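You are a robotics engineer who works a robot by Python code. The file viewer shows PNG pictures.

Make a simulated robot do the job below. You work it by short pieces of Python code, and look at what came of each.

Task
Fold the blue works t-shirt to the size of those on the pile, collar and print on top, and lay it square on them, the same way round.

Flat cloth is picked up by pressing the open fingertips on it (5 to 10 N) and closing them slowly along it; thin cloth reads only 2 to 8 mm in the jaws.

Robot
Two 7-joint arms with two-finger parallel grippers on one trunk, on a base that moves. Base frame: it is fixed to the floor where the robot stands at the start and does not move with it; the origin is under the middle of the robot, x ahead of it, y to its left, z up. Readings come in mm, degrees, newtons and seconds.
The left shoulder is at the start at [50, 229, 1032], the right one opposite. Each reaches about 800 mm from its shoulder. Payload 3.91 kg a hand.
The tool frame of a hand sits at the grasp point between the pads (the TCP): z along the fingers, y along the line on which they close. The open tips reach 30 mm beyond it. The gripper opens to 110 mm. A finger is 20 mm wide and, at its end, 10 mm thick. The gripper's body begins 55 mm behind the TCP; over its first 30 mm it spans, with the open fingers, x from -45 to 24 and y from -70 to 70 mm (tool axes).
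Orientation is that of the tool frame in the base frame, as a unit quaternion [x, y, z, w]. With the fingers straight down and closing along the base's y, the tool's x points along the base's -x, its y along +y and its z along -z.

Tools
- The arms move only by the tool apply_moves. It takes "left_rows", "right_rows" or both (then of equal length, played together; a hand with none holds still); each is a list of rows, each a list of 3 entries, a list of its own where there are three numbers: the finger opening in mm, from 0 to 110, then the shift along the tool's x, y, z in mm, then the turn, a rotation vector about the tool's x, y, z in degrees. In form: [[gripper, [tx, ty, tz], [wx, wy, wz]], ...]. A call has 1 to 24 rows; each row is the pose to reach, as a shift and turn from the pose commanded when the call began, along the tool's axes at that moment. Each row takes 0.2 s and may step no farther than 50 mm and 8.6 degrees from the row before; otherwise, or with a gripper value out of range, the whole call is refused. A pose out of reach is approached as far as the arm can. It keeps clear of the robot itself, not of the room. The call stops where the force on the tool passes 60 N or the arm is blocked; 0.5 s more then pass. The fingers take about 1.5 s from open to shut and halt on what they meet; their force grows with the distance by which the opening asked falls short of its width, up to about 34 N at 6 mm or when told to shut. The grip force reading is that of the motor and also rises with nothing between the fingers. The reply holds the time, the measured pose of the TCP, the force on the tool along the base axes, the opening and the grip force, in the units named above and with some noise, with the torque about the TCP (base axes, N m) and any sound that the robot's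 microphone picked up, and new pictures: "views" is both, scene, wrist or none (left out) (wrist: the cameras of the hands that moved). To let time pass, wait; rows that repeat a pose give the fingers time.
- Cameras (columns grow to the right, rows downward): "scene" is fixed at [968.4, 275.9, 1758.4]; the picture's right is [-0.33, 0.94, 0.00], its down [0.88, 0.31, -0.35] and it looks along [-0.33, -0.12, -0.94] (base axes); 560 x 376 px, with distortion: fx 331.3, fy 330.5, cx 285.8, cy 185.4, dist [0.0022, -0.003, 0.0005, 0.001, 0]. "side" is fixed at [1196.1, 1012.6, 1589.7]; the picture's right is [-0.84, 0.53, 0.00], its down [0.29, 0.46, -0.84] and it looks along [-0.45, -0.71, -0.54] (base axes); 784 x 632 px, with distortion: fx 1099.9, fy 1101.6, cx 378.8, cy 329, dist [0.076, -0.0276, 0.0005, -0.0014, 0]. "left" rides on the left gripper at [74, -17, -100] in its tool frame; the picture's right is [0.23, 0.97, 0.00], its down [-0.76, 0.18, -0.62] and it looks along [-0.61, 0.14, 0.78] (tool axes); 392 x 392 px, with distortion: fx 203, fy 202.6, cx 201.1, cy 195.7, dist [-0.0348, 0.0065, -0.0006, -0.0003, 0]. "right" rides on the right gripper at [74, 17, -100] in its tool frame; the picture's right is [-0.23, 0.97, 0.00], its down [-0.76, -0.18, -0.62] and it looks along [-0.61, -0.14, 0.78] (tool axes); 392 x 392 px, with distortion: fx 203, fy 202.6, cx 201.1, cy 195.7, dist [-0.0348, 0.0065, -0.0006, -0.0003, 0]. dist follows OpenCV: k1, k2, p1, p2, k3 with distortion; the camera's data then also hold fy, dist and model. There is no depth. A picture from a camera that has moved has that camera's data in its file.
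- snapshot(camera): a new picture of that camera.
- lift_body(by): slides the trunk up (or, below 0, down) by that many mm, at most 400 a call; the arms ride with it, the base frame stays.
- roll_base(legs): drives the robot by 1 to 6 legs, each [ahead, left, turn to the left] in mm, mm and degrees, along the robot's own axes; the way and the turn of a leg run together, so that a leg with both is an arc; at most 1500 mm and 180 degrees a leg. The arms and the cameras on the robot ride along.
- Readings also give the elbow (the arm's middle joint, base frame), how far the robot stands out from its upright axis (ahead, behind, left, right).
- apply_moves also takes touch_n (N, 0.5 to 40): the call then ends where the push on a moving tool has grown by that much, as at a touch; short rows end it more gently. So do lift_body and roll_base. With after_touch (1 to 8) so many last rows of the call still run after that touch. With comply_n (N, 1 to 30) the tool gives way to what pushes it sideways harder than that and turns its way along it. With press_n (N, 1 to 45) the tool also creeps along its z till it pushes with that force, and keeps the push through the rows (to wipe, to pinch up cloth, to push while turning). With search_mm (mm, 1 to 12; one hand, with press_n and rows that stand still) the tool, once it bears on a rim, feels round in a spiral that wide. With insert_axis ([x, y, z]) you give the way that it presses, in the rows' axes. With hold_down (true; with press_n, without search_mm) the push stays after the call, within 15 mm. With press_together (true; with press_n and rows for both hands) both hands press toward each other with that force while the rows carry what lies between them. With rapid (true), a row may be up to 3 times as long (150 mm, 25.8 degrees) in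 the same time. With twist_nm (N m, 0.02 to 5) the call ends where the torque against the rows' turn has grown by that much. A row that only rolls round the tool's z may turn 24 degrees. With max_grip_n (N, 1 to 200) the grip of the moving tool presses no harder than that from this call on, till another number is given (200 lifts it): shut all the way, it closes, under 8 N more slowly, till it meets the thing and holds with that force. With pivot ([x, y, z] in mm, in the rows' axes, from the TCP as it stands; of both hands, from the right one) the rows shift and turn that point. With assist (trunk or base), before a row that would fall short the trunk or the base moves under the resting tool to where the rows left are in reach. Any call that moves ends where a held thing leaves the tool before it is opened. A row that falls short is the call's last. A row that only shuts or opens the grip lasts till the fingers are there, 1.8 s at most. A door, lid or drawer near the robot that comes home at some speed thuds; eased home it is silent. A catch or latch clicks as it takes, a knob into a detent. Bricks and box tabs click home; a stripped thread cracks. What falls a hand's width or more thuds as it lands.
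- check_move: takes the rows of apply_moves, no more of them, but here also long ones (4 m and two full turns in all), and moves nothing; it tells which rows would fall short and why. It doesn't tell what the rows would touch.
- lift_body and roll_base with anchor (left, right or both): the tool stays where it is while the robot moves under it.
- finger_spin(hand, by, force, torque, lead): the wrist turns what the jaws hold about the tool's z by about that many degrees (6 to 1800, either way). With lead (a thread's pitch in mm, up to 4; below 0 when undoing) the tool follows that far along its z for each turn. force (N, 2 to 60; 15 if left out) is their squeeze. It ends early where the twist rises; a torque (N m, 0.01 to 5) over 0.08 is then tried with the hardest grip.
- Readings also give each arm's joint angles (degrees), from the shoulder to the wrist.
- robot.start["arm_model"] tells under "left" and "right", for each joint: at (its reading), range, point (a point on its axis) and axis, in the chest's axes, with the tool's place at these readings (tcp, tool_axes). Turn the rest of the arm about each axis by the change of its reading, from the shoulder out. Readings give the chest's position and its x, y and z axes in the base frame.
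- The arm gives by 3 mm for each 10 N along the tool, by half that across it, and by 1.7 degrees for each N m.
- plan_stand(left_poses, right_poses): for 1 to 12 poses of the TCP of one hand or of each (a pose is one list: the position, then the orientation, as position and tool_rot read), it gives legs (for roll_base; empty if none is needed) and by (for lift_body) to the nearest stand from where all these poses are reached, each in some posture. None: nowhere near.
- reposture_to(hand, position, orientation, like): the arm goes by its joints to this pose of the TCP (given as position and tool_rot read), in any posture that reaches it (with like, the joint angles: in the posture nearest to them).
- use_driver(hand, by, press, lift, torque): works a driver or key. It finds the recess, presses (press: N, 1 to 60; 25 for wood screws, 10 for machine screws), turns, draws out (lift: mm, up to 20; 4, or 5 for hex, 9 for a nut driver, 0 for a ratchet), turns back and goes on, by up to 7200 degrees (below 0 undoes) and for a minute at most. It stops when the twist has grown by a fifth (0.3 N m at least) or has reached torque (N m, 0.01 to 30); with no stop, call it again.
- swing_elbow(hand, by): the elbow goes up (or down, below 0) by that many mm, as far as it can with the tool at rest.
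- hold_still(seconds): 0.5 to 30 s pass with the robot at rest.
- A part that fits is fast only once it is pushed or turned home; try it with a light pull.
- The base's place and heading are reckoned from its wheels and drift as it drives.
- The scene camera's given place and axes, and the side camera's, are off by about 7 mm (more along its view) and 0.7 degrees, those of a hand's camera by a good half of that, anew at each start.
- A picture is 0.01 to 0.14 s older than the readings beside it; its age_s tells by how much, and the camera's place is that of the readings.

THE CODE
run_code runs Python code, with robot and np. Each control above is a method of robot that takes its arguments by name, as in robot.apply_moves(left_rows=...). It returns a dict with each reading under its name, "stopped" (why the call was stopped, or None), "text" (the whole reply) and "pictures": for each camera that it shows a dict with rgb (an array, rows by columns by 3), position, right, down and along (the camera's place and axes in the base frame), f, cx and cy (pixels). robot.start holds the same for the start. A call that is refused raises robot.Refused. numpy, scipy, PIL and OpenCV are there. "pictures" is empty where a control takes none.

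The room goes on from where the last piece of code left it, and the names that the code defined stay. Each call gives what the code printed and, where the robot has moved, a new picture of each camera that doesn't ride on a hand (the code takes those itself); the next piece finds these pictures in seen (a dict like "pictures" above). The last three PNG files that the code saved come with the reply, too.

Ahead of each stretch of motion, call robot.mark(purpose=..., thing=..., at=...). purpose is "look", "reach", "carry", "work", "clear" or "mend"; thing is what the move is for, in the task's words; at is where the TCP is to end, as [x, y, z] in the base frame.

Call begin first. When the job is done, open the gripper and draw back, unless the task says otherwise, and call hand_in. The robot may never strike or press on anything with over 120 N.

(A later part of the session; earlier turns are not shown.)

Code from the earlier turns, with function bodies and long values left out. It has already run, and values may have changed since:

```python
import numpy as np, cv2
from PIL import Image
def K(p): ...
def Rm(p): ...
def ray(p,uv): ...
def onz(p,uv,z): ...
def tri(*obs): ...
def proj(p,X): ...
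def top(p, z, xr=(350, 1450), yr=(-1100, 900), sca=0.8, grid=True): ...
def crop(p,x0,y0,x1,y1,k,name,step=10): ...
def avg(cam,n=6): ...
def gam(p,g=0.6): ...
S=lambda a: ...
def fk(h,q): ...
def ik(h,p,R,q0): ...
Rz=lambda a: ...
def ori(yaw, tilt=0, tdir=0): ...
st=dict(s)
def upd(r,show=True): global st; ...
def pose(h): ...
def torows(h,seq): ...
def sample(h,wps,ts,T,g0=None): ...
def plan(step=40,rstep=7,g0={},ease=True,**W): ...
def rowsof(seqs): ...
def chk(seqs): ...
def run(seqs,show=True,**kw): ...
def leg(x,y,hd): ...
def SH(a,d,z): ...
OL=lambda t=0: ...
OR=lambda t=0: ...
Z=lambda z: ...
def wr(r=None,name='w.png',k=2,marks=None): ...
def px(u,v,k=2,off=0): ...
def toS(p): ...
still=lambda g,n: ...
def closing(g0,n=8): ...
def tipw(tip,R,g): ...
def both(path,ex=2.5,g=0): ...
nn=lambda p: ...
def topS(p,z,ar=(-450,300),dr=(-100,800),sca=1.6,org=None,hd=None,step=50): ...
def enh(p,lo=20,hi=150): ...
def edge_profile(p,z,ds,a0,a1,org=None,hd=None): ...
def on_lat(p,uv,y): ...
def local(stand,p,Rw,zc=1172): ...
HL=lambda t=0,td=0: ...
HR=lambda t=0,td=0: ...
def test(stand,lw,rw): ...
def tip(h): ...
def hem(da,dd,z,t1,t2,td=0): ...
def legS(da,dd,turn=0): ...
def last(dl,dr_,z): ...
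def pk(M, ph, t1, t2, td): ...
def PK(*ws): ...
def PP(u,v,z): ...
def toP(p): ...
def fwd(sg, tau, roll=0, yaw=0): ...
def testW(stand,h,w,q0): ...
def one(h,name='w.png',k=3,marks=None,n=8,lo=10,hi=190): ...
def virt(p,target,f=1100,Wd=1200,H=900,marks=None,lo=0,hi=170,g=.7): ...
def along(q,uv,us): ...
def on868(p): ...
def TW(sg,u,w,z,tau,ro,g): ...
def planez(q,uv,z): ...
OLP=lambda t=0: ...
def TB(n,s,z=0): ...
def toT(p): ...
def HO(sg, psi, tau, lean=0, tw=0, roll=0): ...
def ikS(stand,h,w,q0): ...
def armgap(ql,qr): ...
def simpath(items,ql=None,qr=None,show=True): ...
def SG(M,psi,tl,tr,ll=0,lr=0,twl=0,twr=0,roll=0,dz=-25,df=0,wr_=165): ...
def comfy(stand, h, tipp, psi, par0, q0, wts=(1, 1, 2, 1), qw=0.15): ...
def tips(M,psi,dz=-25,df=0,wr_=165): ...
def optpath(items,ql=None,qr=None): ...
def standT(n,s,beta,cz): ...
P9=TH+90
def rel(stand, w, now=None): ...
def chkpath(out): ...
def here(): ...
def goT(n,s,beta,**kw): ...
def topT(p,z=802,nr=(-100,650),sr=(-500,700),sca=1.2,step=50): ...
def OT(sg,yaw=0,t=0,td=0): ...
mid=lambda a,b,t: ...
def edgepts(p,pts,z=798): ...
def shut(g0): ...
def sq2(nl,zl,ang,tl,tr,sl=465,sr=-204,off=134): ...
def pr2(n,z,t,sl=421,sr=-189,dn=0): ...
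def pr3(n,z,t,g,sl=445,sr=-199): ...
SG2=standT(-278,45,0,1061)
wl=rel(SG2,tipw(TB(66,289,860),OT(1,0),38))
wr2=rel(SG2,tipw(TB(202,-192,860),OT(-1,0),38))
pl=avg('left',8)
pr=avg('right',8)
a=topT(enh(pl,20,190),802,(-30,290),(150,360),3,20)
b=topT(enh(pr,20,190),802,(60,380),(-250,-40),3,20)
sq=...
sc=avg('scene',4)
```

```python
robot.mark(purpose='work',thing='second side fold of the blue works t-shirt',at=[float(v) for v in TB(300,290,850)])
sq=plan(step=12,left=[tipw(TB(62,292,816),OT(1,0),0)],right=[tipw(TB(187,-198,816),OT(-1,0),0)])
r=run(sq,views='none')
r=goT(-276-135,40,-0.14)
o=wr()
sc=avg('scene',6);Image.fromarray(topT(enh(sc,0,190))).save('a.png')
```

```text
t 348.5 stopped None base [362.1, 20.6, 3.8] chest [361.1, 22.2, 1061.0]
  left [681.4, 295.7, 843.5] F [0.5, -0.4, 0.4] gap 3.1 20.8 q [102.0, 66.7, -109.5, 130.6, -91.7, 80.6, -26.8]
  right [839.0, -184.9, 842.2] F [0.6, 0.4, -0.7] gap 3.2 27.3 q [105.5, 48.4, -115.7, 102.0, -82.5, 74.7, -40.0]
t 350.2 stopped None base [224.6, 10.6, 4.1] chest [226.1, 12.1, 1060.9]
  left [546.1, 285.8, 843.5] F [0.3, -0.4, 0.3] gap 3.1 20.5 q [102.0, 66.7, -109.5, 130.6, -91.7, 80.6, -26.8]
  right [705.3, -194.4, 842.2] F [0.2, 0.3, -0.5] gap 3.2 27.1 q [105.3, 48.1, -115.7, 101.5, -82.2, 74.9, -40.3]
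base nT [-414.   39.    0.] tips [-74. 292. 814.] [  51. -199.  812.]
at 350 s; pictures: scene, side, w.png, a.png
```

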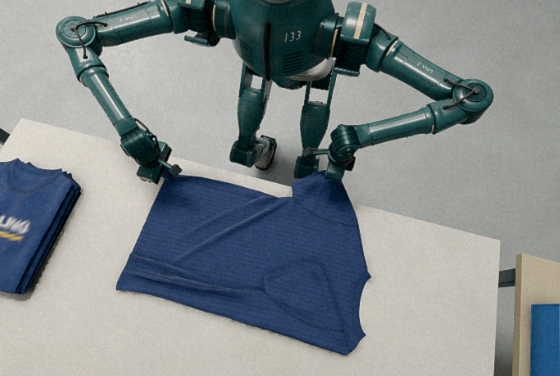

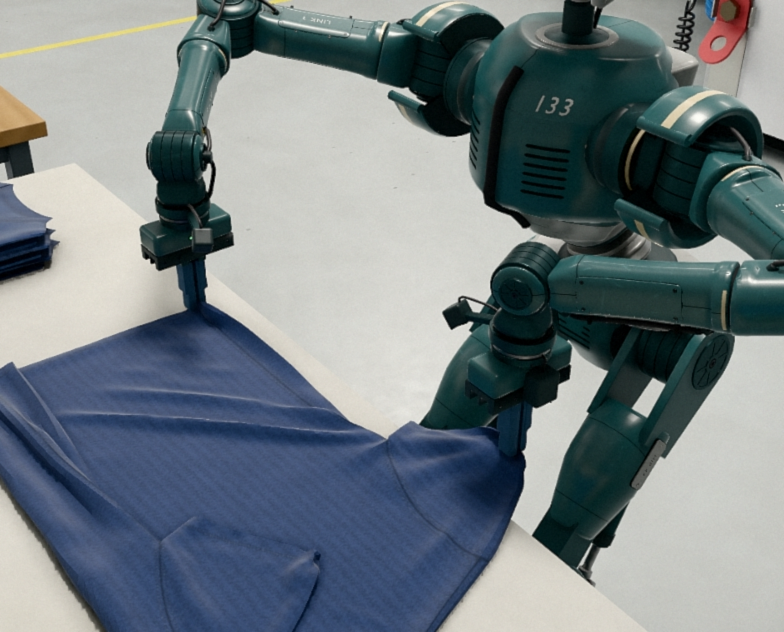

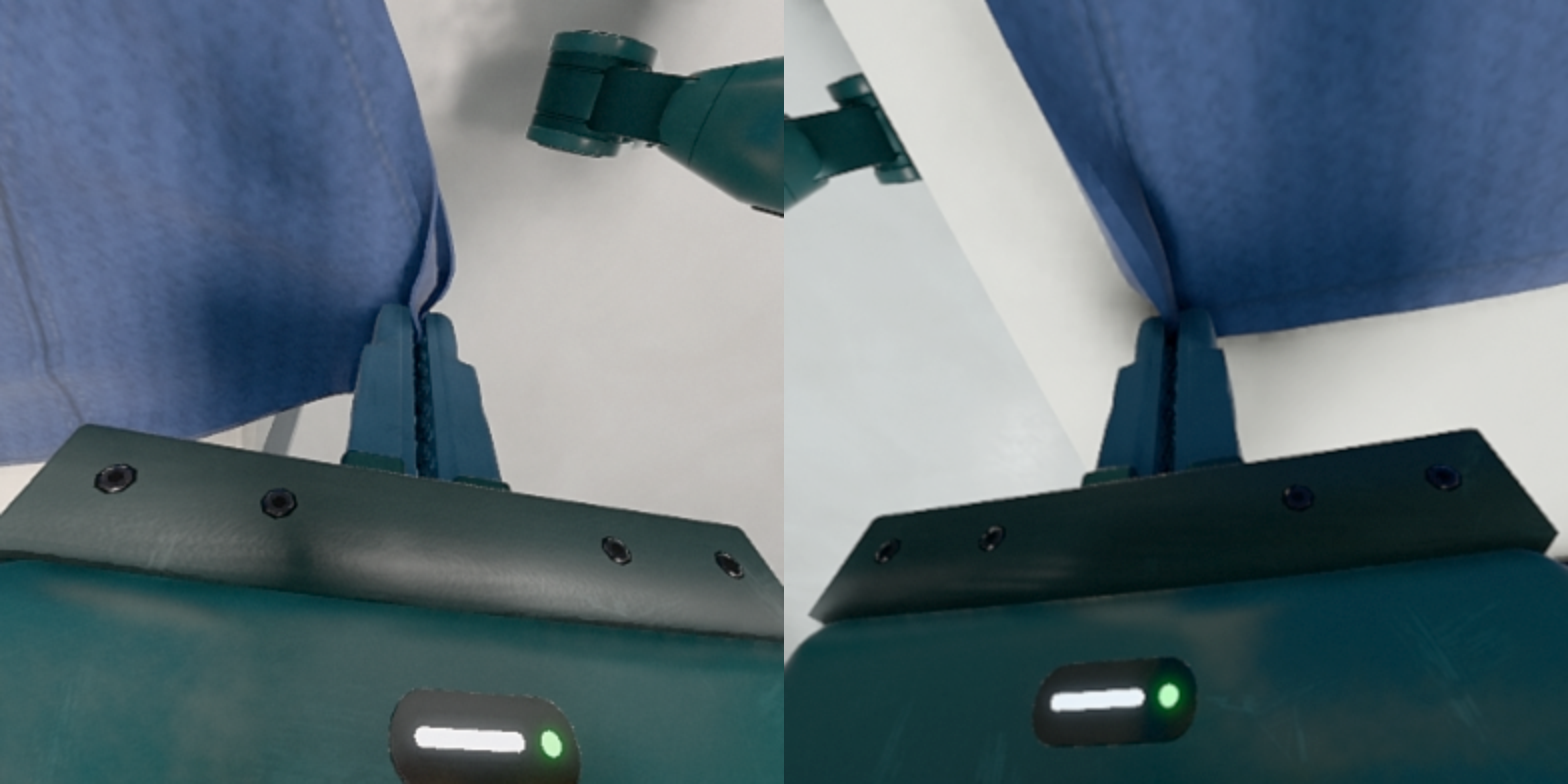

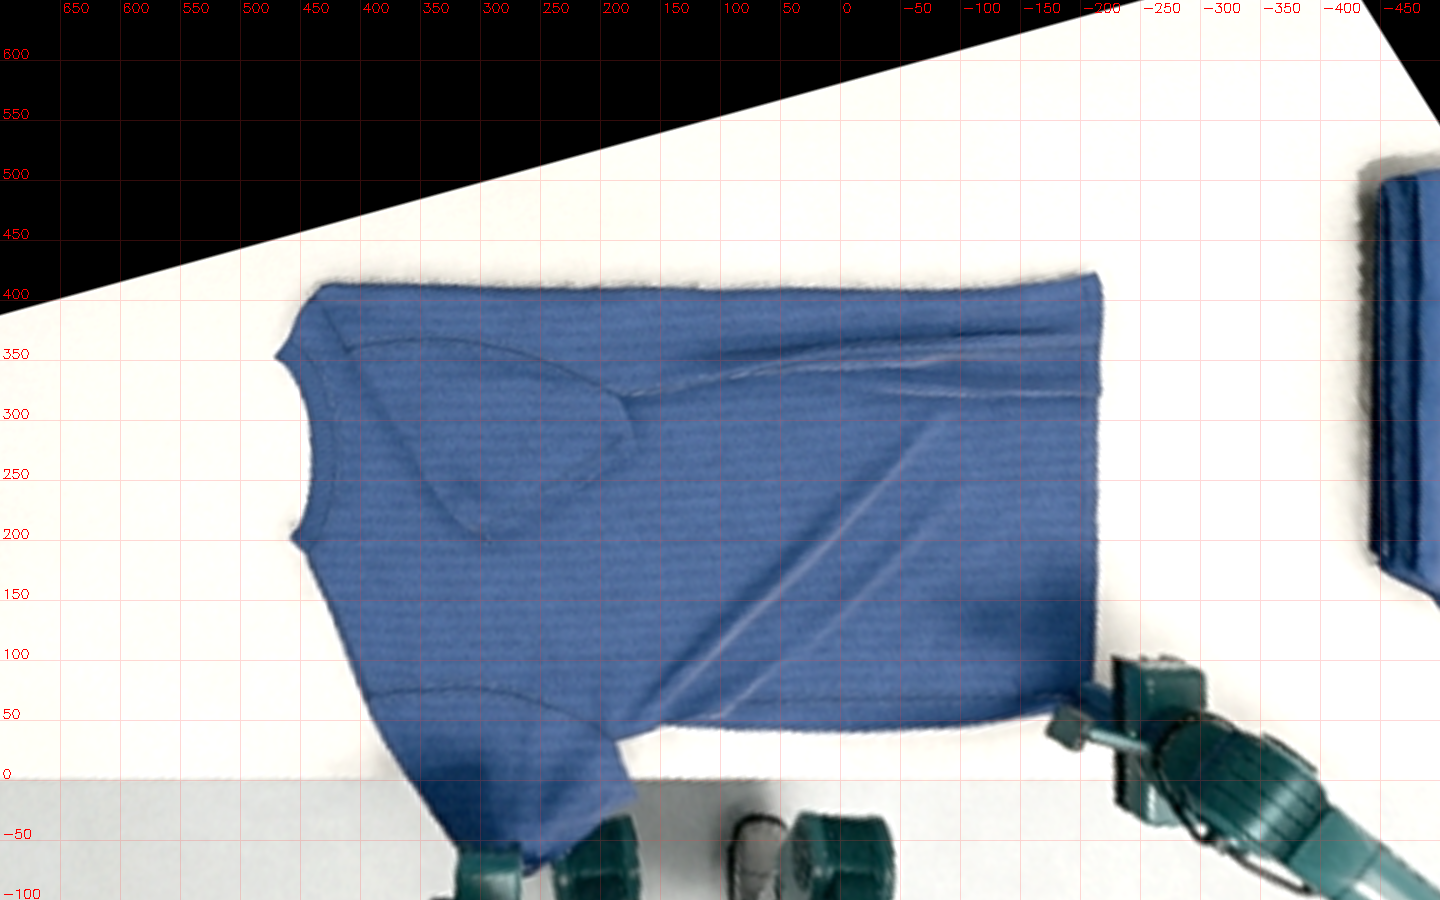

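```python
def arc(F,n0,T,ths,s,sg,tilts,z0=805,zend=822,k=.95):
    out=[]
    for th,t in zip(ths,tilts):
        f=th/180;r_=(F-n0)*(1-f)+(T-F)*f;rr=r_*(1-(1-k)*np.sin(np.radians(th)))
        out.append(tipw(TB(F-rr*np.cos(np.radians(th)),s,max(z0+rr*np.sin(np.radians(th)),zend)),OT(sg,0,t),0))
    return out
ths=[30,60,90,120,150,172]
sq=plan(step=30,rstep=6,left=arc(115,-74,296,ths,292,1,[6,12,16,20,23,24],zend=828),right=arc(105,51,150,ths,-199,-1,[0,0,0,0,0,0],z0=808,zend=822,k=1))
chk(sq)
r=run(sq,views='none')
print(toT(tip('left')),toT(tip('right')))
o=wr()
sc=avg('scene',6);Image.fromarray(topT(enh(sc,0,190),804,(0,500),(-300,550),1.7,50)).save('a.png')
```

```text
19 rows: every row is in reach
t 354.5 stopped None base [224.4, 10.1, 4.1] chest [225.5, 12.0, 1060.3]
  left [899.6, 310.8, 856.5] F [0.1, -0.2, 0.3] gap 3.1 20.6 q [91.0, 27.0, -99.4, 51.0, -94.3, 62.1, -63.3]
  right [803.2, -188.4, 851.7] F [0.0, 0.3, -0.6] gap 3.2 27.4 q [100.1, 35.4, -111.1, 73.4, -77.5, 78.2, -54.6]
[292.4 292.3 829. ] [ 149.8 -199.2  821.7]
at 355 s; pictures: scene, side, w.png, a.png
```

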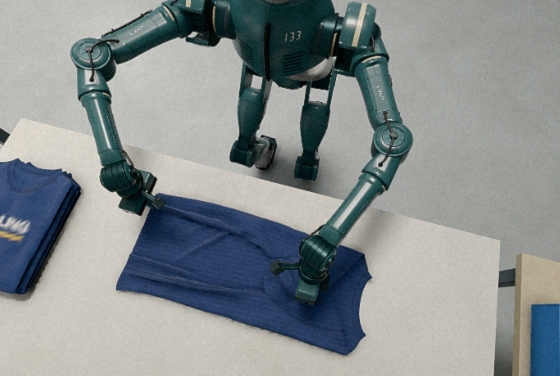

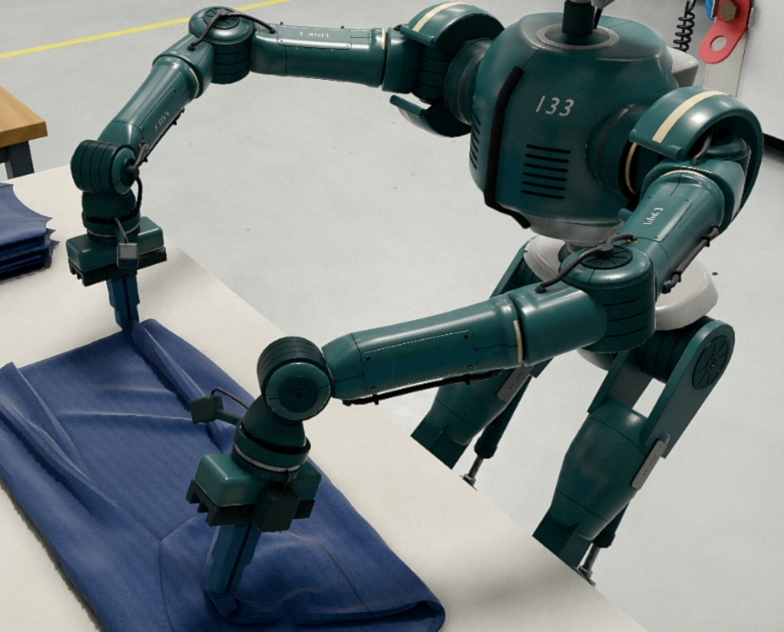

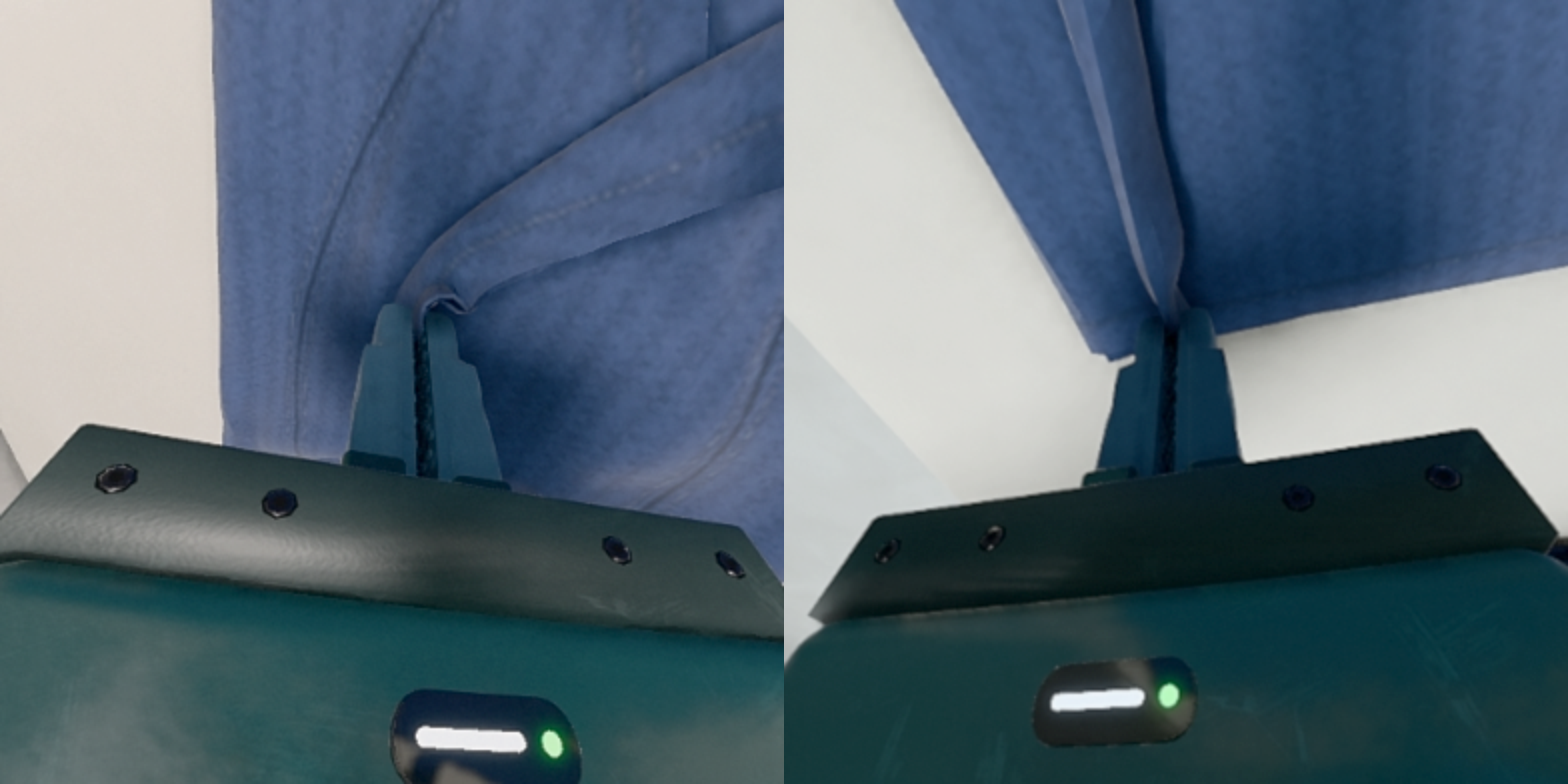

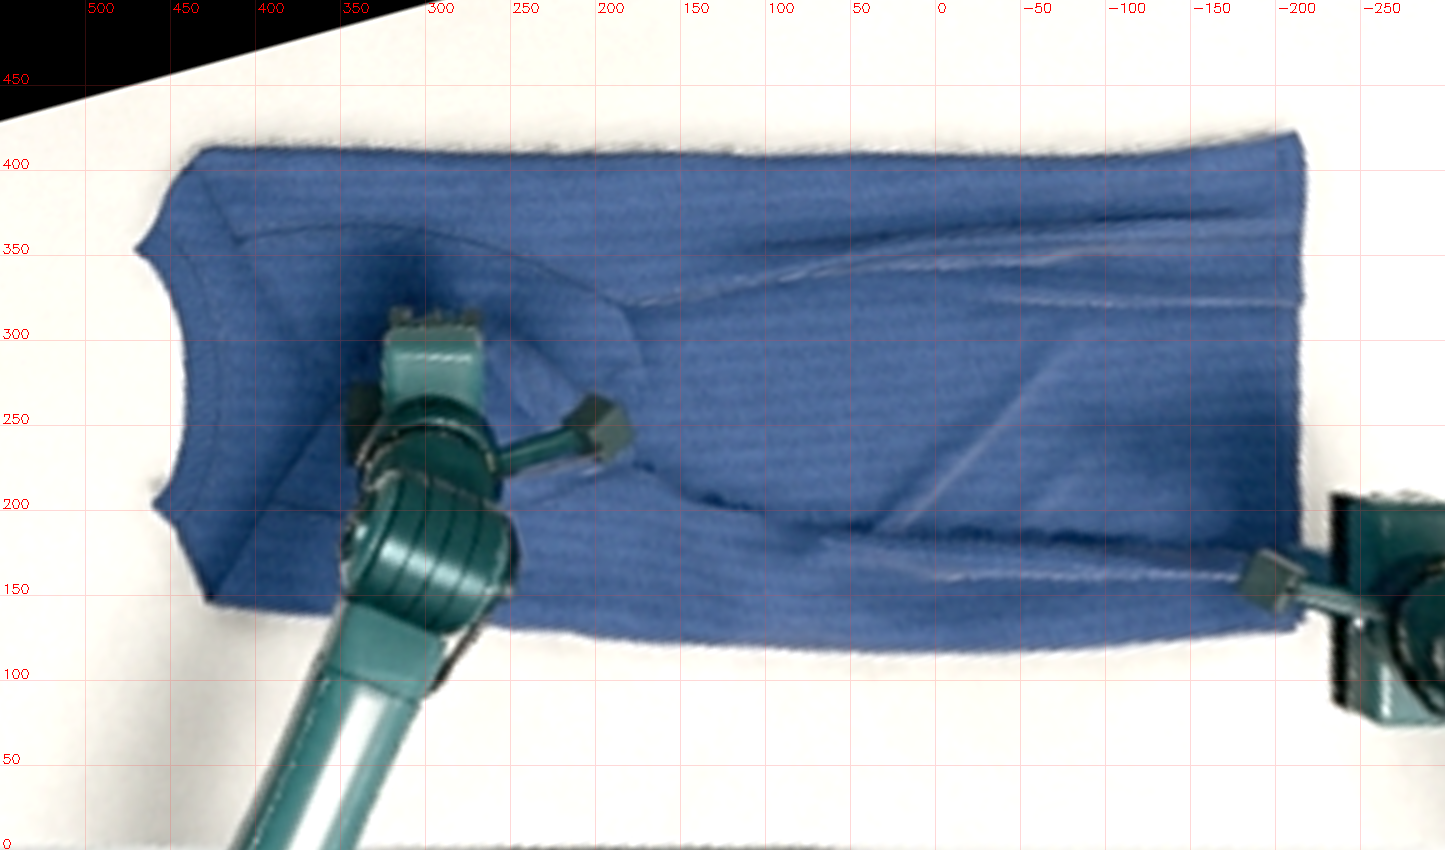

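```python
sq=plan(step=8,left=[tipw(TB(294,292,822),OT(1,0,24),0)],right=[tipw(TB(165,-200,816),OT(-1,0,0),0)])
r=run(sq,views='none')
robot.mark(purpose='clear',thing='second side fold of the blue works t-shirt',at=[float(v) for v in TB(320,292,900)])
L=[(298,822,24,14),(304,823,24,22),(316,823,25,24),(328,824,26,24),(334,832,27,24),(332,855,27,26),(315,885,24,28)]
R_=[(169,815,0,14),(175,814,0,22),(187,813,0,24),(199,813,0,24),(206,822,0,24),(208,848,0,26),(208,880,0,28)]
sqb={'left':[tipw(TB(n,292,z),OT(1,0,t),g) for n,z,t,g in L],'right':[tipw(TB(n,-200,z),OT(-1,0,t),g) for n,z,t,g in R_]}
chk(sqb)
r=run(sqb,views='none')
o=wr()
sc=avg('scene',6);Image.fromarray(topT(enh(sc,0,190),804,(0,500),(-300,550),1.7,50)).save('a.png')
```

```text
t 355.9 stopped None base [224.4, 10.2, 4.1] chest [225.7, 12.2, 1061.8]
  left [901.2, 310.4, 850.0] F [0.0, -0.2, 0.5] gap 3.1 20.4 q [90.0, 26.6, -99.2, 50.1, -94.1, 61.1, -63.8]
  right [817.6, -187.6, 845.5] F [0.1, 0.2, -0.7] gap 3.2 27.0 q [99.1, 32.7, -112.1, 68.0, -76.1, 77.4, -57.9]
7 rows: every row is in reach
t 357.7 stopped None base [224.4, 10.1, 4.1] chest [226.0, 12.2, 1061.7]
  left [921.8, 312.3, 911.9] F [0.2, -0.2, 0.2] gap 28.3 0.0 q [94.5, 21.6, -96.7, 39.8, -91.5, 66.9, -70.2]
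  right [861.7, -185.6, 910.7] F [0.0, 0.0, -0.7] gap 28.3 0.0 q [101.2, 24.1, -108.3, 48.6, -73.1, 86.7, -67.4]
at 358 s; pictures: scene, side, w.png, a.png
```

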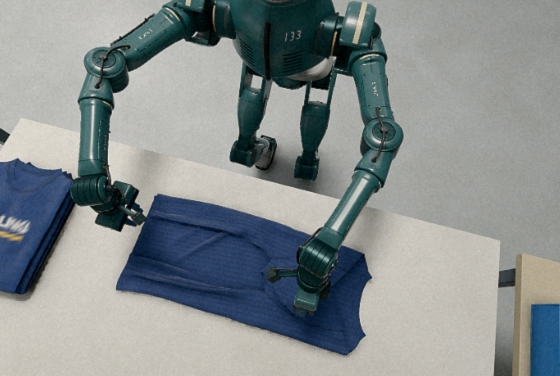

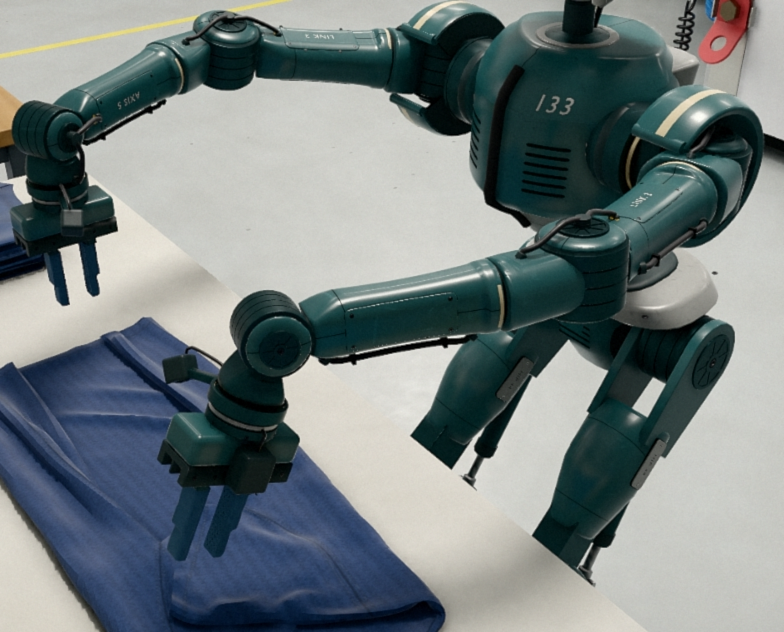

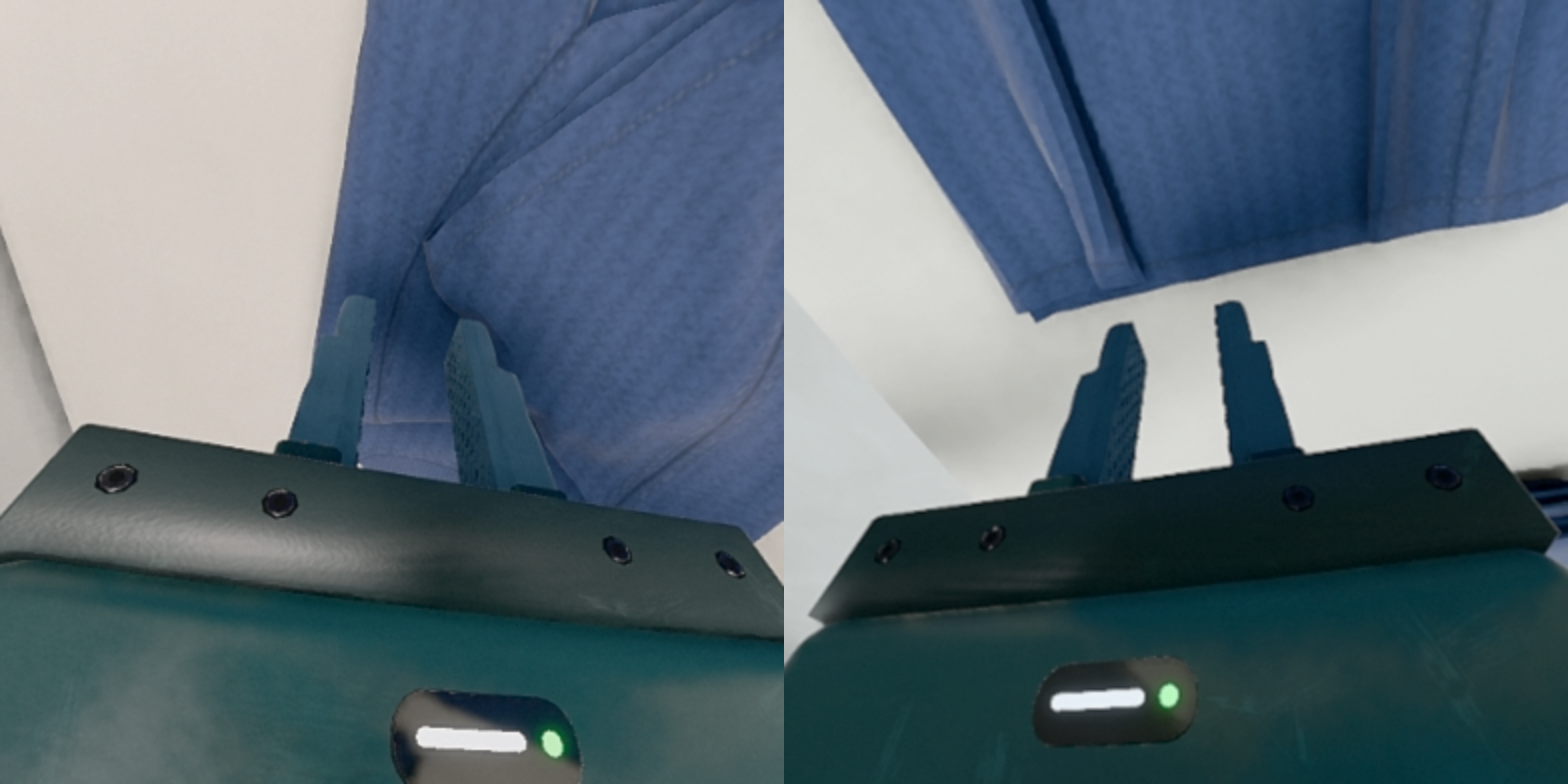

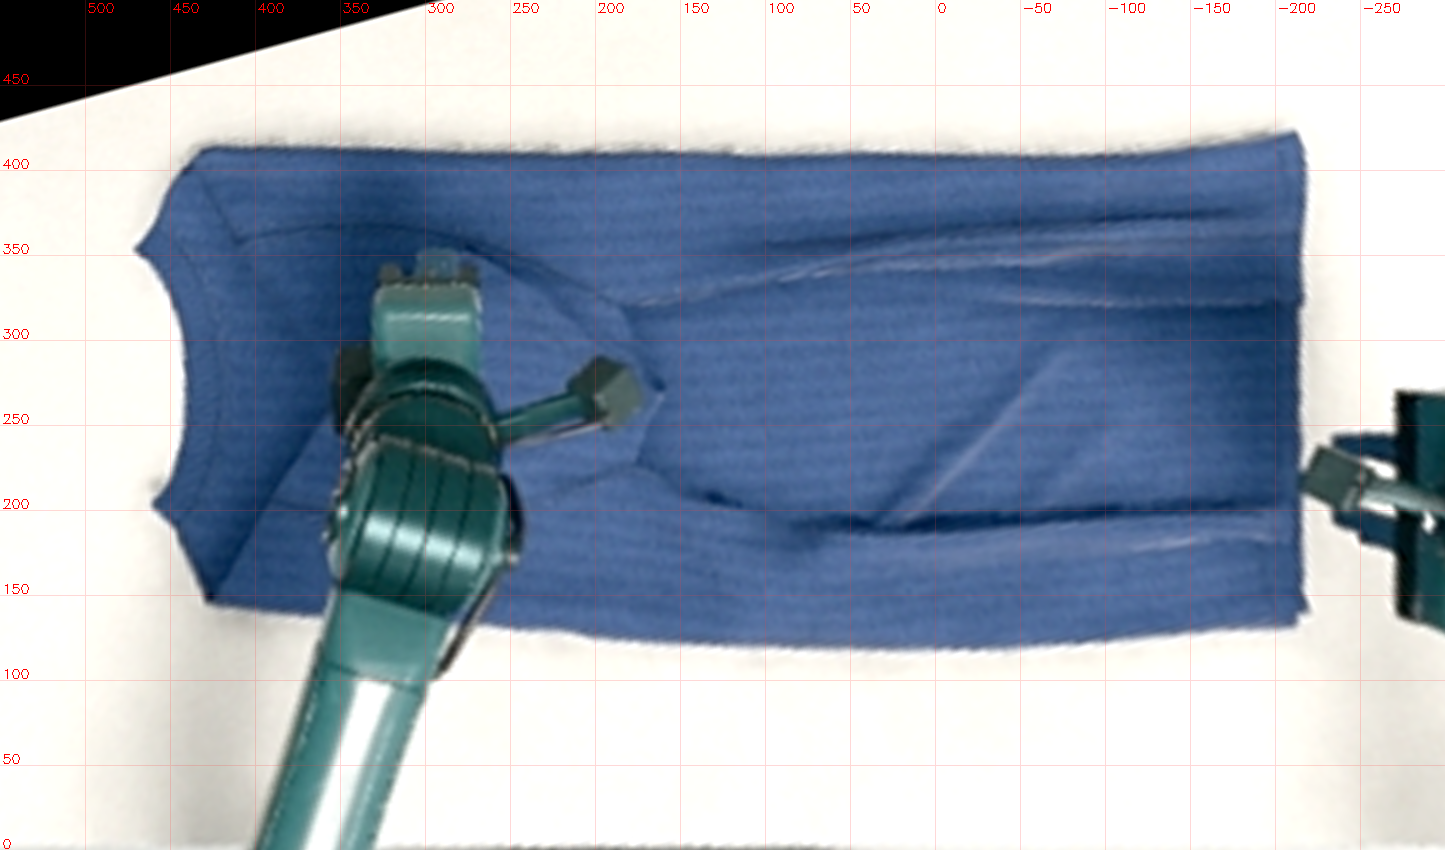

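```python
nL,nR=163-13,392-22
def AC(s,z,tau,ll=0,lr=0,g=0,nl=None,nr=None,ds=0):
    return tipw(TB(nL if nl is None else nl,s,z),HO(1,P9,tau,ll),g),tipw(TB(nR if nr is None else nr,s+ds,z),HO(-1,P9,tau,lr),g)
for beta,ab in[(25,30),(25,60),(20,20),(30,70)]:
    S_=standT(-240,-195-ab,beta,1062);print('beta',beta,'abeam',ab)
    its=[(S_,)+AC(-195,860,86),(S_,)+AC(-195,803,86),(S_,)+AC(-120,1000,80,5,5),(S_,)+AC(-45,815,95,0,5),(S_,)+AC(-15,808,102,0,5)]
    simpath(its,np.array([110,10,-105,95,-85,75,50.]),np.array([100,20,-115,70,-85,60,-100.]));chkpath(its)
```

```text
beta 25 abeam 30
[ 416 -241   29 1062] L [102 -12 -99  81 -78  84  66] 0.0 R [ 103   37 -109   75  -75   79 -120] 0.0 gap 184
[ 416 -241   29 1062] L [  93  -12 -100   80  -87   83   67] 0.0 R [  96   37 -107   74  -80   75 -120] 0.0 gap 186
[ 416 -241   29 1062] L [121  -2 -95  85 -68  93  59] 0.0 R [ 112   27 -101   64  -72   87 -118] 0.0 gap 188
[ 416 -241   29 1062] L [  98   16 -105   95  -80   73   51] 0.0 R [  92    1 -107   36  -82   84 -121] 0.0 gap 165
[ 416 -241   29 1062] L [  94   24 -102   94  -78   71   42] 0.0 R [  87  -16 -106    8  -87   89 -132] 16.7 gap 142
right hand would fall short: row 5 (row 5: the arm is stretched; short by 16.0 mm and 3.0 degrees; no clear posture reaches the last pose from here; it does with the base 100.0 mm ahead and 0.0 to the left; it does with the tool turned by [28.0, -10.0, 3.0] degrees about the base axes; with assist the robot looks for a place from which the rows are in reach)
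beta 25 abeam 60
[ 418 -271   29 1062] L [ 104   -7 -101   84  -76   82   64] 0.0 R [ 102   32 -108   70  -74   79 -119] 0.0 gap 185
[ 418 -271   29 1062] L [  96   -8 -103   84  -84   80   66] 0.0 R [  95   32 -107   70  -79   75 -119] 0.0 gap 187
[ 418 -271   29 1062] L [122   3 -98  87 -68  92  56] 0.0 R [ 111   21 -101   58  -71   87 -118] 0.0 gap 187
[ 418 -271   29 1062] L [  99   20 -106   95  -79   73   47] 0.0 R [  88  -14 -105    9  -83   86 -133] 0.8 gap 139
[ 418 -271   29 1062] L [  94   27 -103   94  -77   71   38] 0.0 R [  87  -18 -105    8  -88   88 -130] 34.7 gap 146
right hand would fall short: row 5 (row 5: the arm is stretched; short by 33.0 mm and 7.0 degrees; no clear posture reaches the last pose from here; it does with the base 100.0 mm ahead and 0.0 to the left; it does with the tool turned by [12.0, -27.0, 6.0] degrees about the base axes; with assist the robot looks for a place from which the rows are in reach)
beta 20 abeam 20
[ 415 -231   24 1062] L [ 104   -8 -101   84  -76   83   70] 0.0 R [ 102   30 -107   69  -74   80 -124] 0.0 gap 176
[ 415 -231   24 1062] L [  96   -8 -103   84  -84   81   71] 0.0 R [  95   30 -106   68  -79   75 -123] 0.0 gap 178
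[ 415 -231   24 1062] L [122   2 -97  88 -66  92  62] 0.0 R [ 111   20 -100   58  -71   87 -122] 0.0 gap 180
[ 415 -231   24 1062] L [ 100   21 -106  100  -80   72   55] 0.0 R [  90   -9 -106   22  -83   85 -129] 0.0 gap 147
[ 415 -231   24 1062] L [  95   30 -103  100  -79   70   47] 0.0 R [  87  -20 -102    8  -92   88 -133] 27.8 gap 139
right hand would fall short: row 5 (row 5: the arm is stretched; short by 27.0 mm and 6.0 degrees; no clear posture reaches the last pose from here; it does with the base 100.0 mm ahead and 0.0 to the left; it does with the tool turned by [15.0, -25.0, 6.0] degrees about the base axes; with assist the robot looks for a place from which the rows are in reach)
beta 30 abeam 70
[ 419 -281   34 1062] L [103 -11 -99  80 -78  84  60] 0.0 R [ 103   39 -109   76  -75   79 -116] 0.0 gap 192
[ 419 -281   34 1062] L [  93  -12 -101   80  -87   83   61] 0.0 R [  96   39 -107   75  -80   74 -116] 0.0 gap 193
[ 419 -281   34 1062] L [120  -1 -95  83 -69  93  52] 0.0 R [ 112   28 -101   64  -72   87 -114] 0.0 gap 194
[ 419 -281   34 1062] L [  97   14 -104   89  -79   74   42] 0.0 R [  92    1 -107   31  -81   85 -121] 0.0 gap 165
[ 419 -281   34 1062] L [  93   21 -101   87  -76   73   33] 0.0 R [  87  -14 -106    8  -87   89 -129] 23.8 gap 148
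right hand would fall short: row 5 (row 5: the arm is stretched; short by 22.0 mm and 4.0 degrees; no clear posture reaches the last pose from here; it does with the base 100.0 mm ahead and 0.0 to the left; it does with the tool turned by [10.0, -28.0, 6.0] degrees about the base axes; with assist the robot looks for a place from which the rows are in reach)
at 358 s; pictures: scene, side
```

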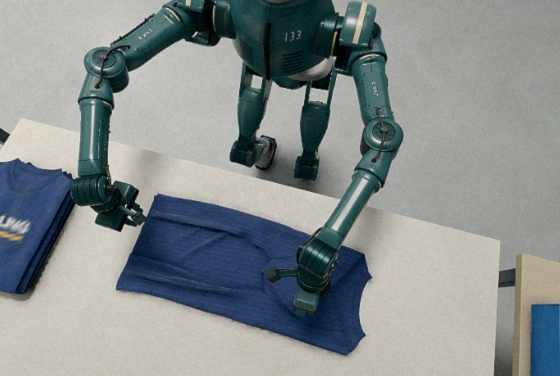

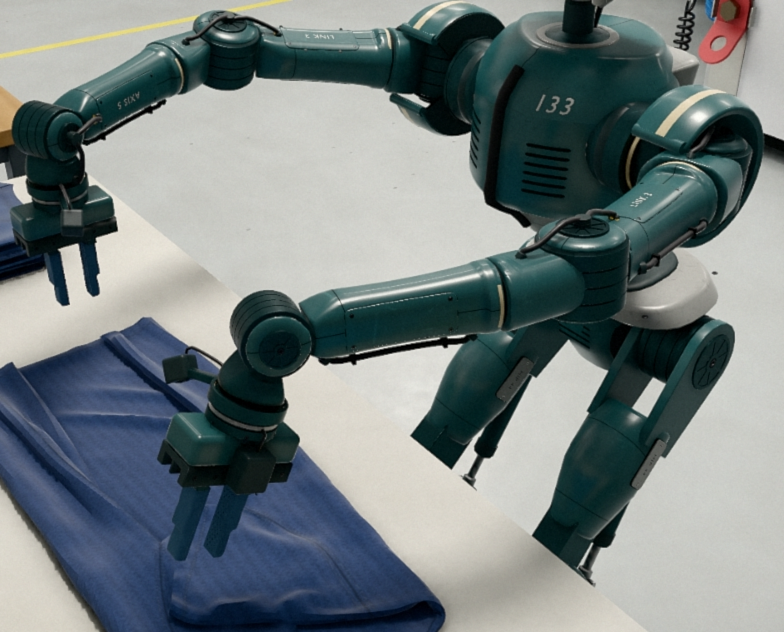

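```python
for beta,ab,nb in[(25,0,-232),(22,-10,-232),(28,15,-232)]:
    S_=standT(nb,-195-ab,beta,1062);print('beta',beta,'abeam',ab)
    its=[(S_,)+AC(-195,860,86),(S_,)+AC(-195,803,86),(S_,)+AC(-132,985,84,3,3),(S_,)+AC(-65,815,95,0,0),(S_,)+AC(-38,805,103,0,0)]
    simpath(its,np.array([110,10,-105,95,-85,75,50.]),np.array([100,20,-115,70,-85,60,-100.]));chkpath(its)
```

```text
beta 25 abeam 0
[ 422 -210   29 1062] L [101 -16 -97  78 -79  86  68] 0.0 R [ 104   43 -109   81  -76   79 -120] 0.0 gap 185
[ 422 -210   29 1062] L [ 90 -16 -97  78 -90  86  69] 0.0 R [  96   43 -107   80  -81   74 -119] 0.0 gap 187
[ 422 -210   29 1062] L [116  -6 -91  83 -69  94  63] 0.0 R [ 113   32 -103   70  -71   89 -118] 0.0 gap 188
[ 422 -210   29 1062] L [  96   10 -102   95  -82   74   58] 0.0 R [  95   12 -108   50  -78   85 -119] 0.0 gap 185
[ 422 -210   29 1062] L [  92   19 -100   96  -81   70   50] 0.0 R [  89   -5 -108   22  -81   93 -128] 0.0 gap 164
every row is in reach
beta 22 abeam -10
[ 421 -201   26 1062] L [102 -15 -98  80 -78  85  71] 0.0 R [ 103   39 -109   78  -75   79 -122] 0.0 gap 180
[ 421 -201   26 1062] L [ 91 -15 -99  79 -88  85  72] 0.0 R [  96   39 -107   78  -80   75 -122] 0.0 gap 183
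[ 421 -201   26 1062] L [117  -4 -92  85 -68  93  65] 0.0 R [ 113   29 -103   68  -71   89 -120] 0.0 gap 184
[ 421 -201   26 1062] L [  97   12 -103   97  -82   74   61] 0.0 R [  94    8 -108   46  -78   85 -122] 0.0 gap 180
[ 421 -201   26 1062] L [  92   21 -101   99  -82   69   54] 0.0 R [  87  -13 -107    9  -84   94 -136] 0.7 gap 143
every row is in reach
beta 28 abeam 15
[ 423 -225   32 1062] L [100 -17 -97  78 -80  87  66] 0.0 R [ 105   45 -110   83  -77   79 -118] 0.0 gap 189
[ 423 -225   32 1062] L [ 90 -17 -97  77 -90  87  67] 0.0 R [  97   45 -108   82  -82   74 -117] 0.0 gap 191
[ 423 -225   32 1062] L [116  -7 -91  82 -70  94  60] 0.0 R [ 114   35 -103   72  -72   90 -116] 0.0 gap 192
[ 423 -225   32 1062] L [  96    9 -102   93  -82   75   54] 0.0 R [  95   15 -108   52  -78   84 -117] 0.0 gap 189
[ 423 -225   32 1062] L [ 91  17 -99  93 -80  71  46] 0.0 R [  90   -2 -109   25  -81   93 -126] 0.0 gap 170
every row is in reach
at 358 s; pictures: scene, side
```

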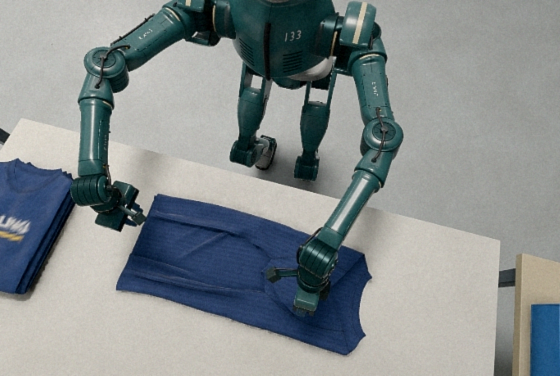

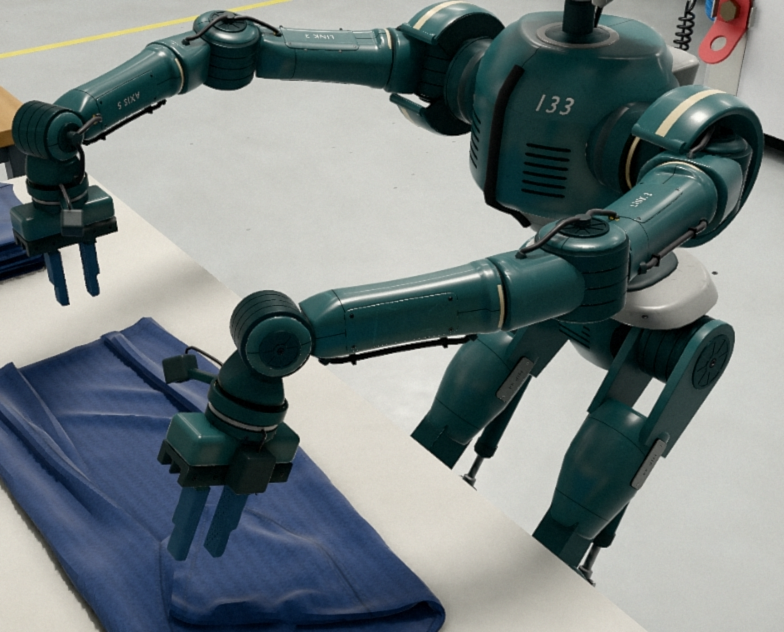

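```python
SH_=standT(-234,-200,25,1061.7)
wl,wr2=[rel(SH_,w) for w in AC(-197,866,86,g=40)]
print(toT(wl[0]),toT(wr2[0]))
robot.mark(purpose='reach',thing='hem of the blue works t-shirt',at=[float(v) for v in TB(nL,-195,835)])
sq=plan(step=42,rstep=7,g0={'left':28,'right':28},left=[wl],right=[wr2])
chk(sq)
r=run(sq,views='none')
r=goT(-234,-200,25)
pl=avg('left',8);pr=avg('right',8);sc=avg('scene',6)
a=topT(enh(pl,20,190),804,(60,330),(-260,-80),3.4,20);b=topT(enh(pr,20,190),804,(190,460),(-260,-80),3.4,20)
Image.fromarray(np.hstack([a,b])).save('b.png')
Image.fromarray(topT(enh(sc,0,190),804,(0,500),(-300,550),1.7,50)).save('a.png')
```

```text
[ -65.1 -121.9  895.9] [ 134.6 -214.3  895.9]
15 rows: every row is in reach
t 361.5 stopped None base [224.4, 10.2, 4.1] chest [225.7, 12.1, 1060.9]
  left [582.4, -125.5, 897.2] F [0.3, -0.5, 0.5] gap 40.1 0.1 q [101.1, -15.8, -95.6, 78.5, -79.2, 87.5, 68.5]
  right [788.7, -204.9, 895.8] F [0.2, 0.0, -0.4] gap 40.3 0.1 q [103.2, 42.7, -106.3, 80.2, -77.6, 81.1, -119.9]
t 364.5 stopped None base [424.3, -214.1, 29.4] chest [423.9, -212.2, 1060.8]
  left [805.3, -182.7, 897.2] F [0.5, -0.3, 0.4] gap 40.1 0.1 q [101.0, -15.8, -95.7, 78.5, -79.2, 87.4, 68.4]
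  right [1025.6, -165.8, 896.1] F [0.2, 0.0, -0.8] gap 40.3 0.1 q [103.2, 42.6, -106.4, 80.2, -77.6, 81.1, -119.8]
base nT [-230. -199.    0.] tips [ 152. -192.  867.] [ 373. -190.  866.]
at 365 s; pictures: scene, side, b.png, a.png
```

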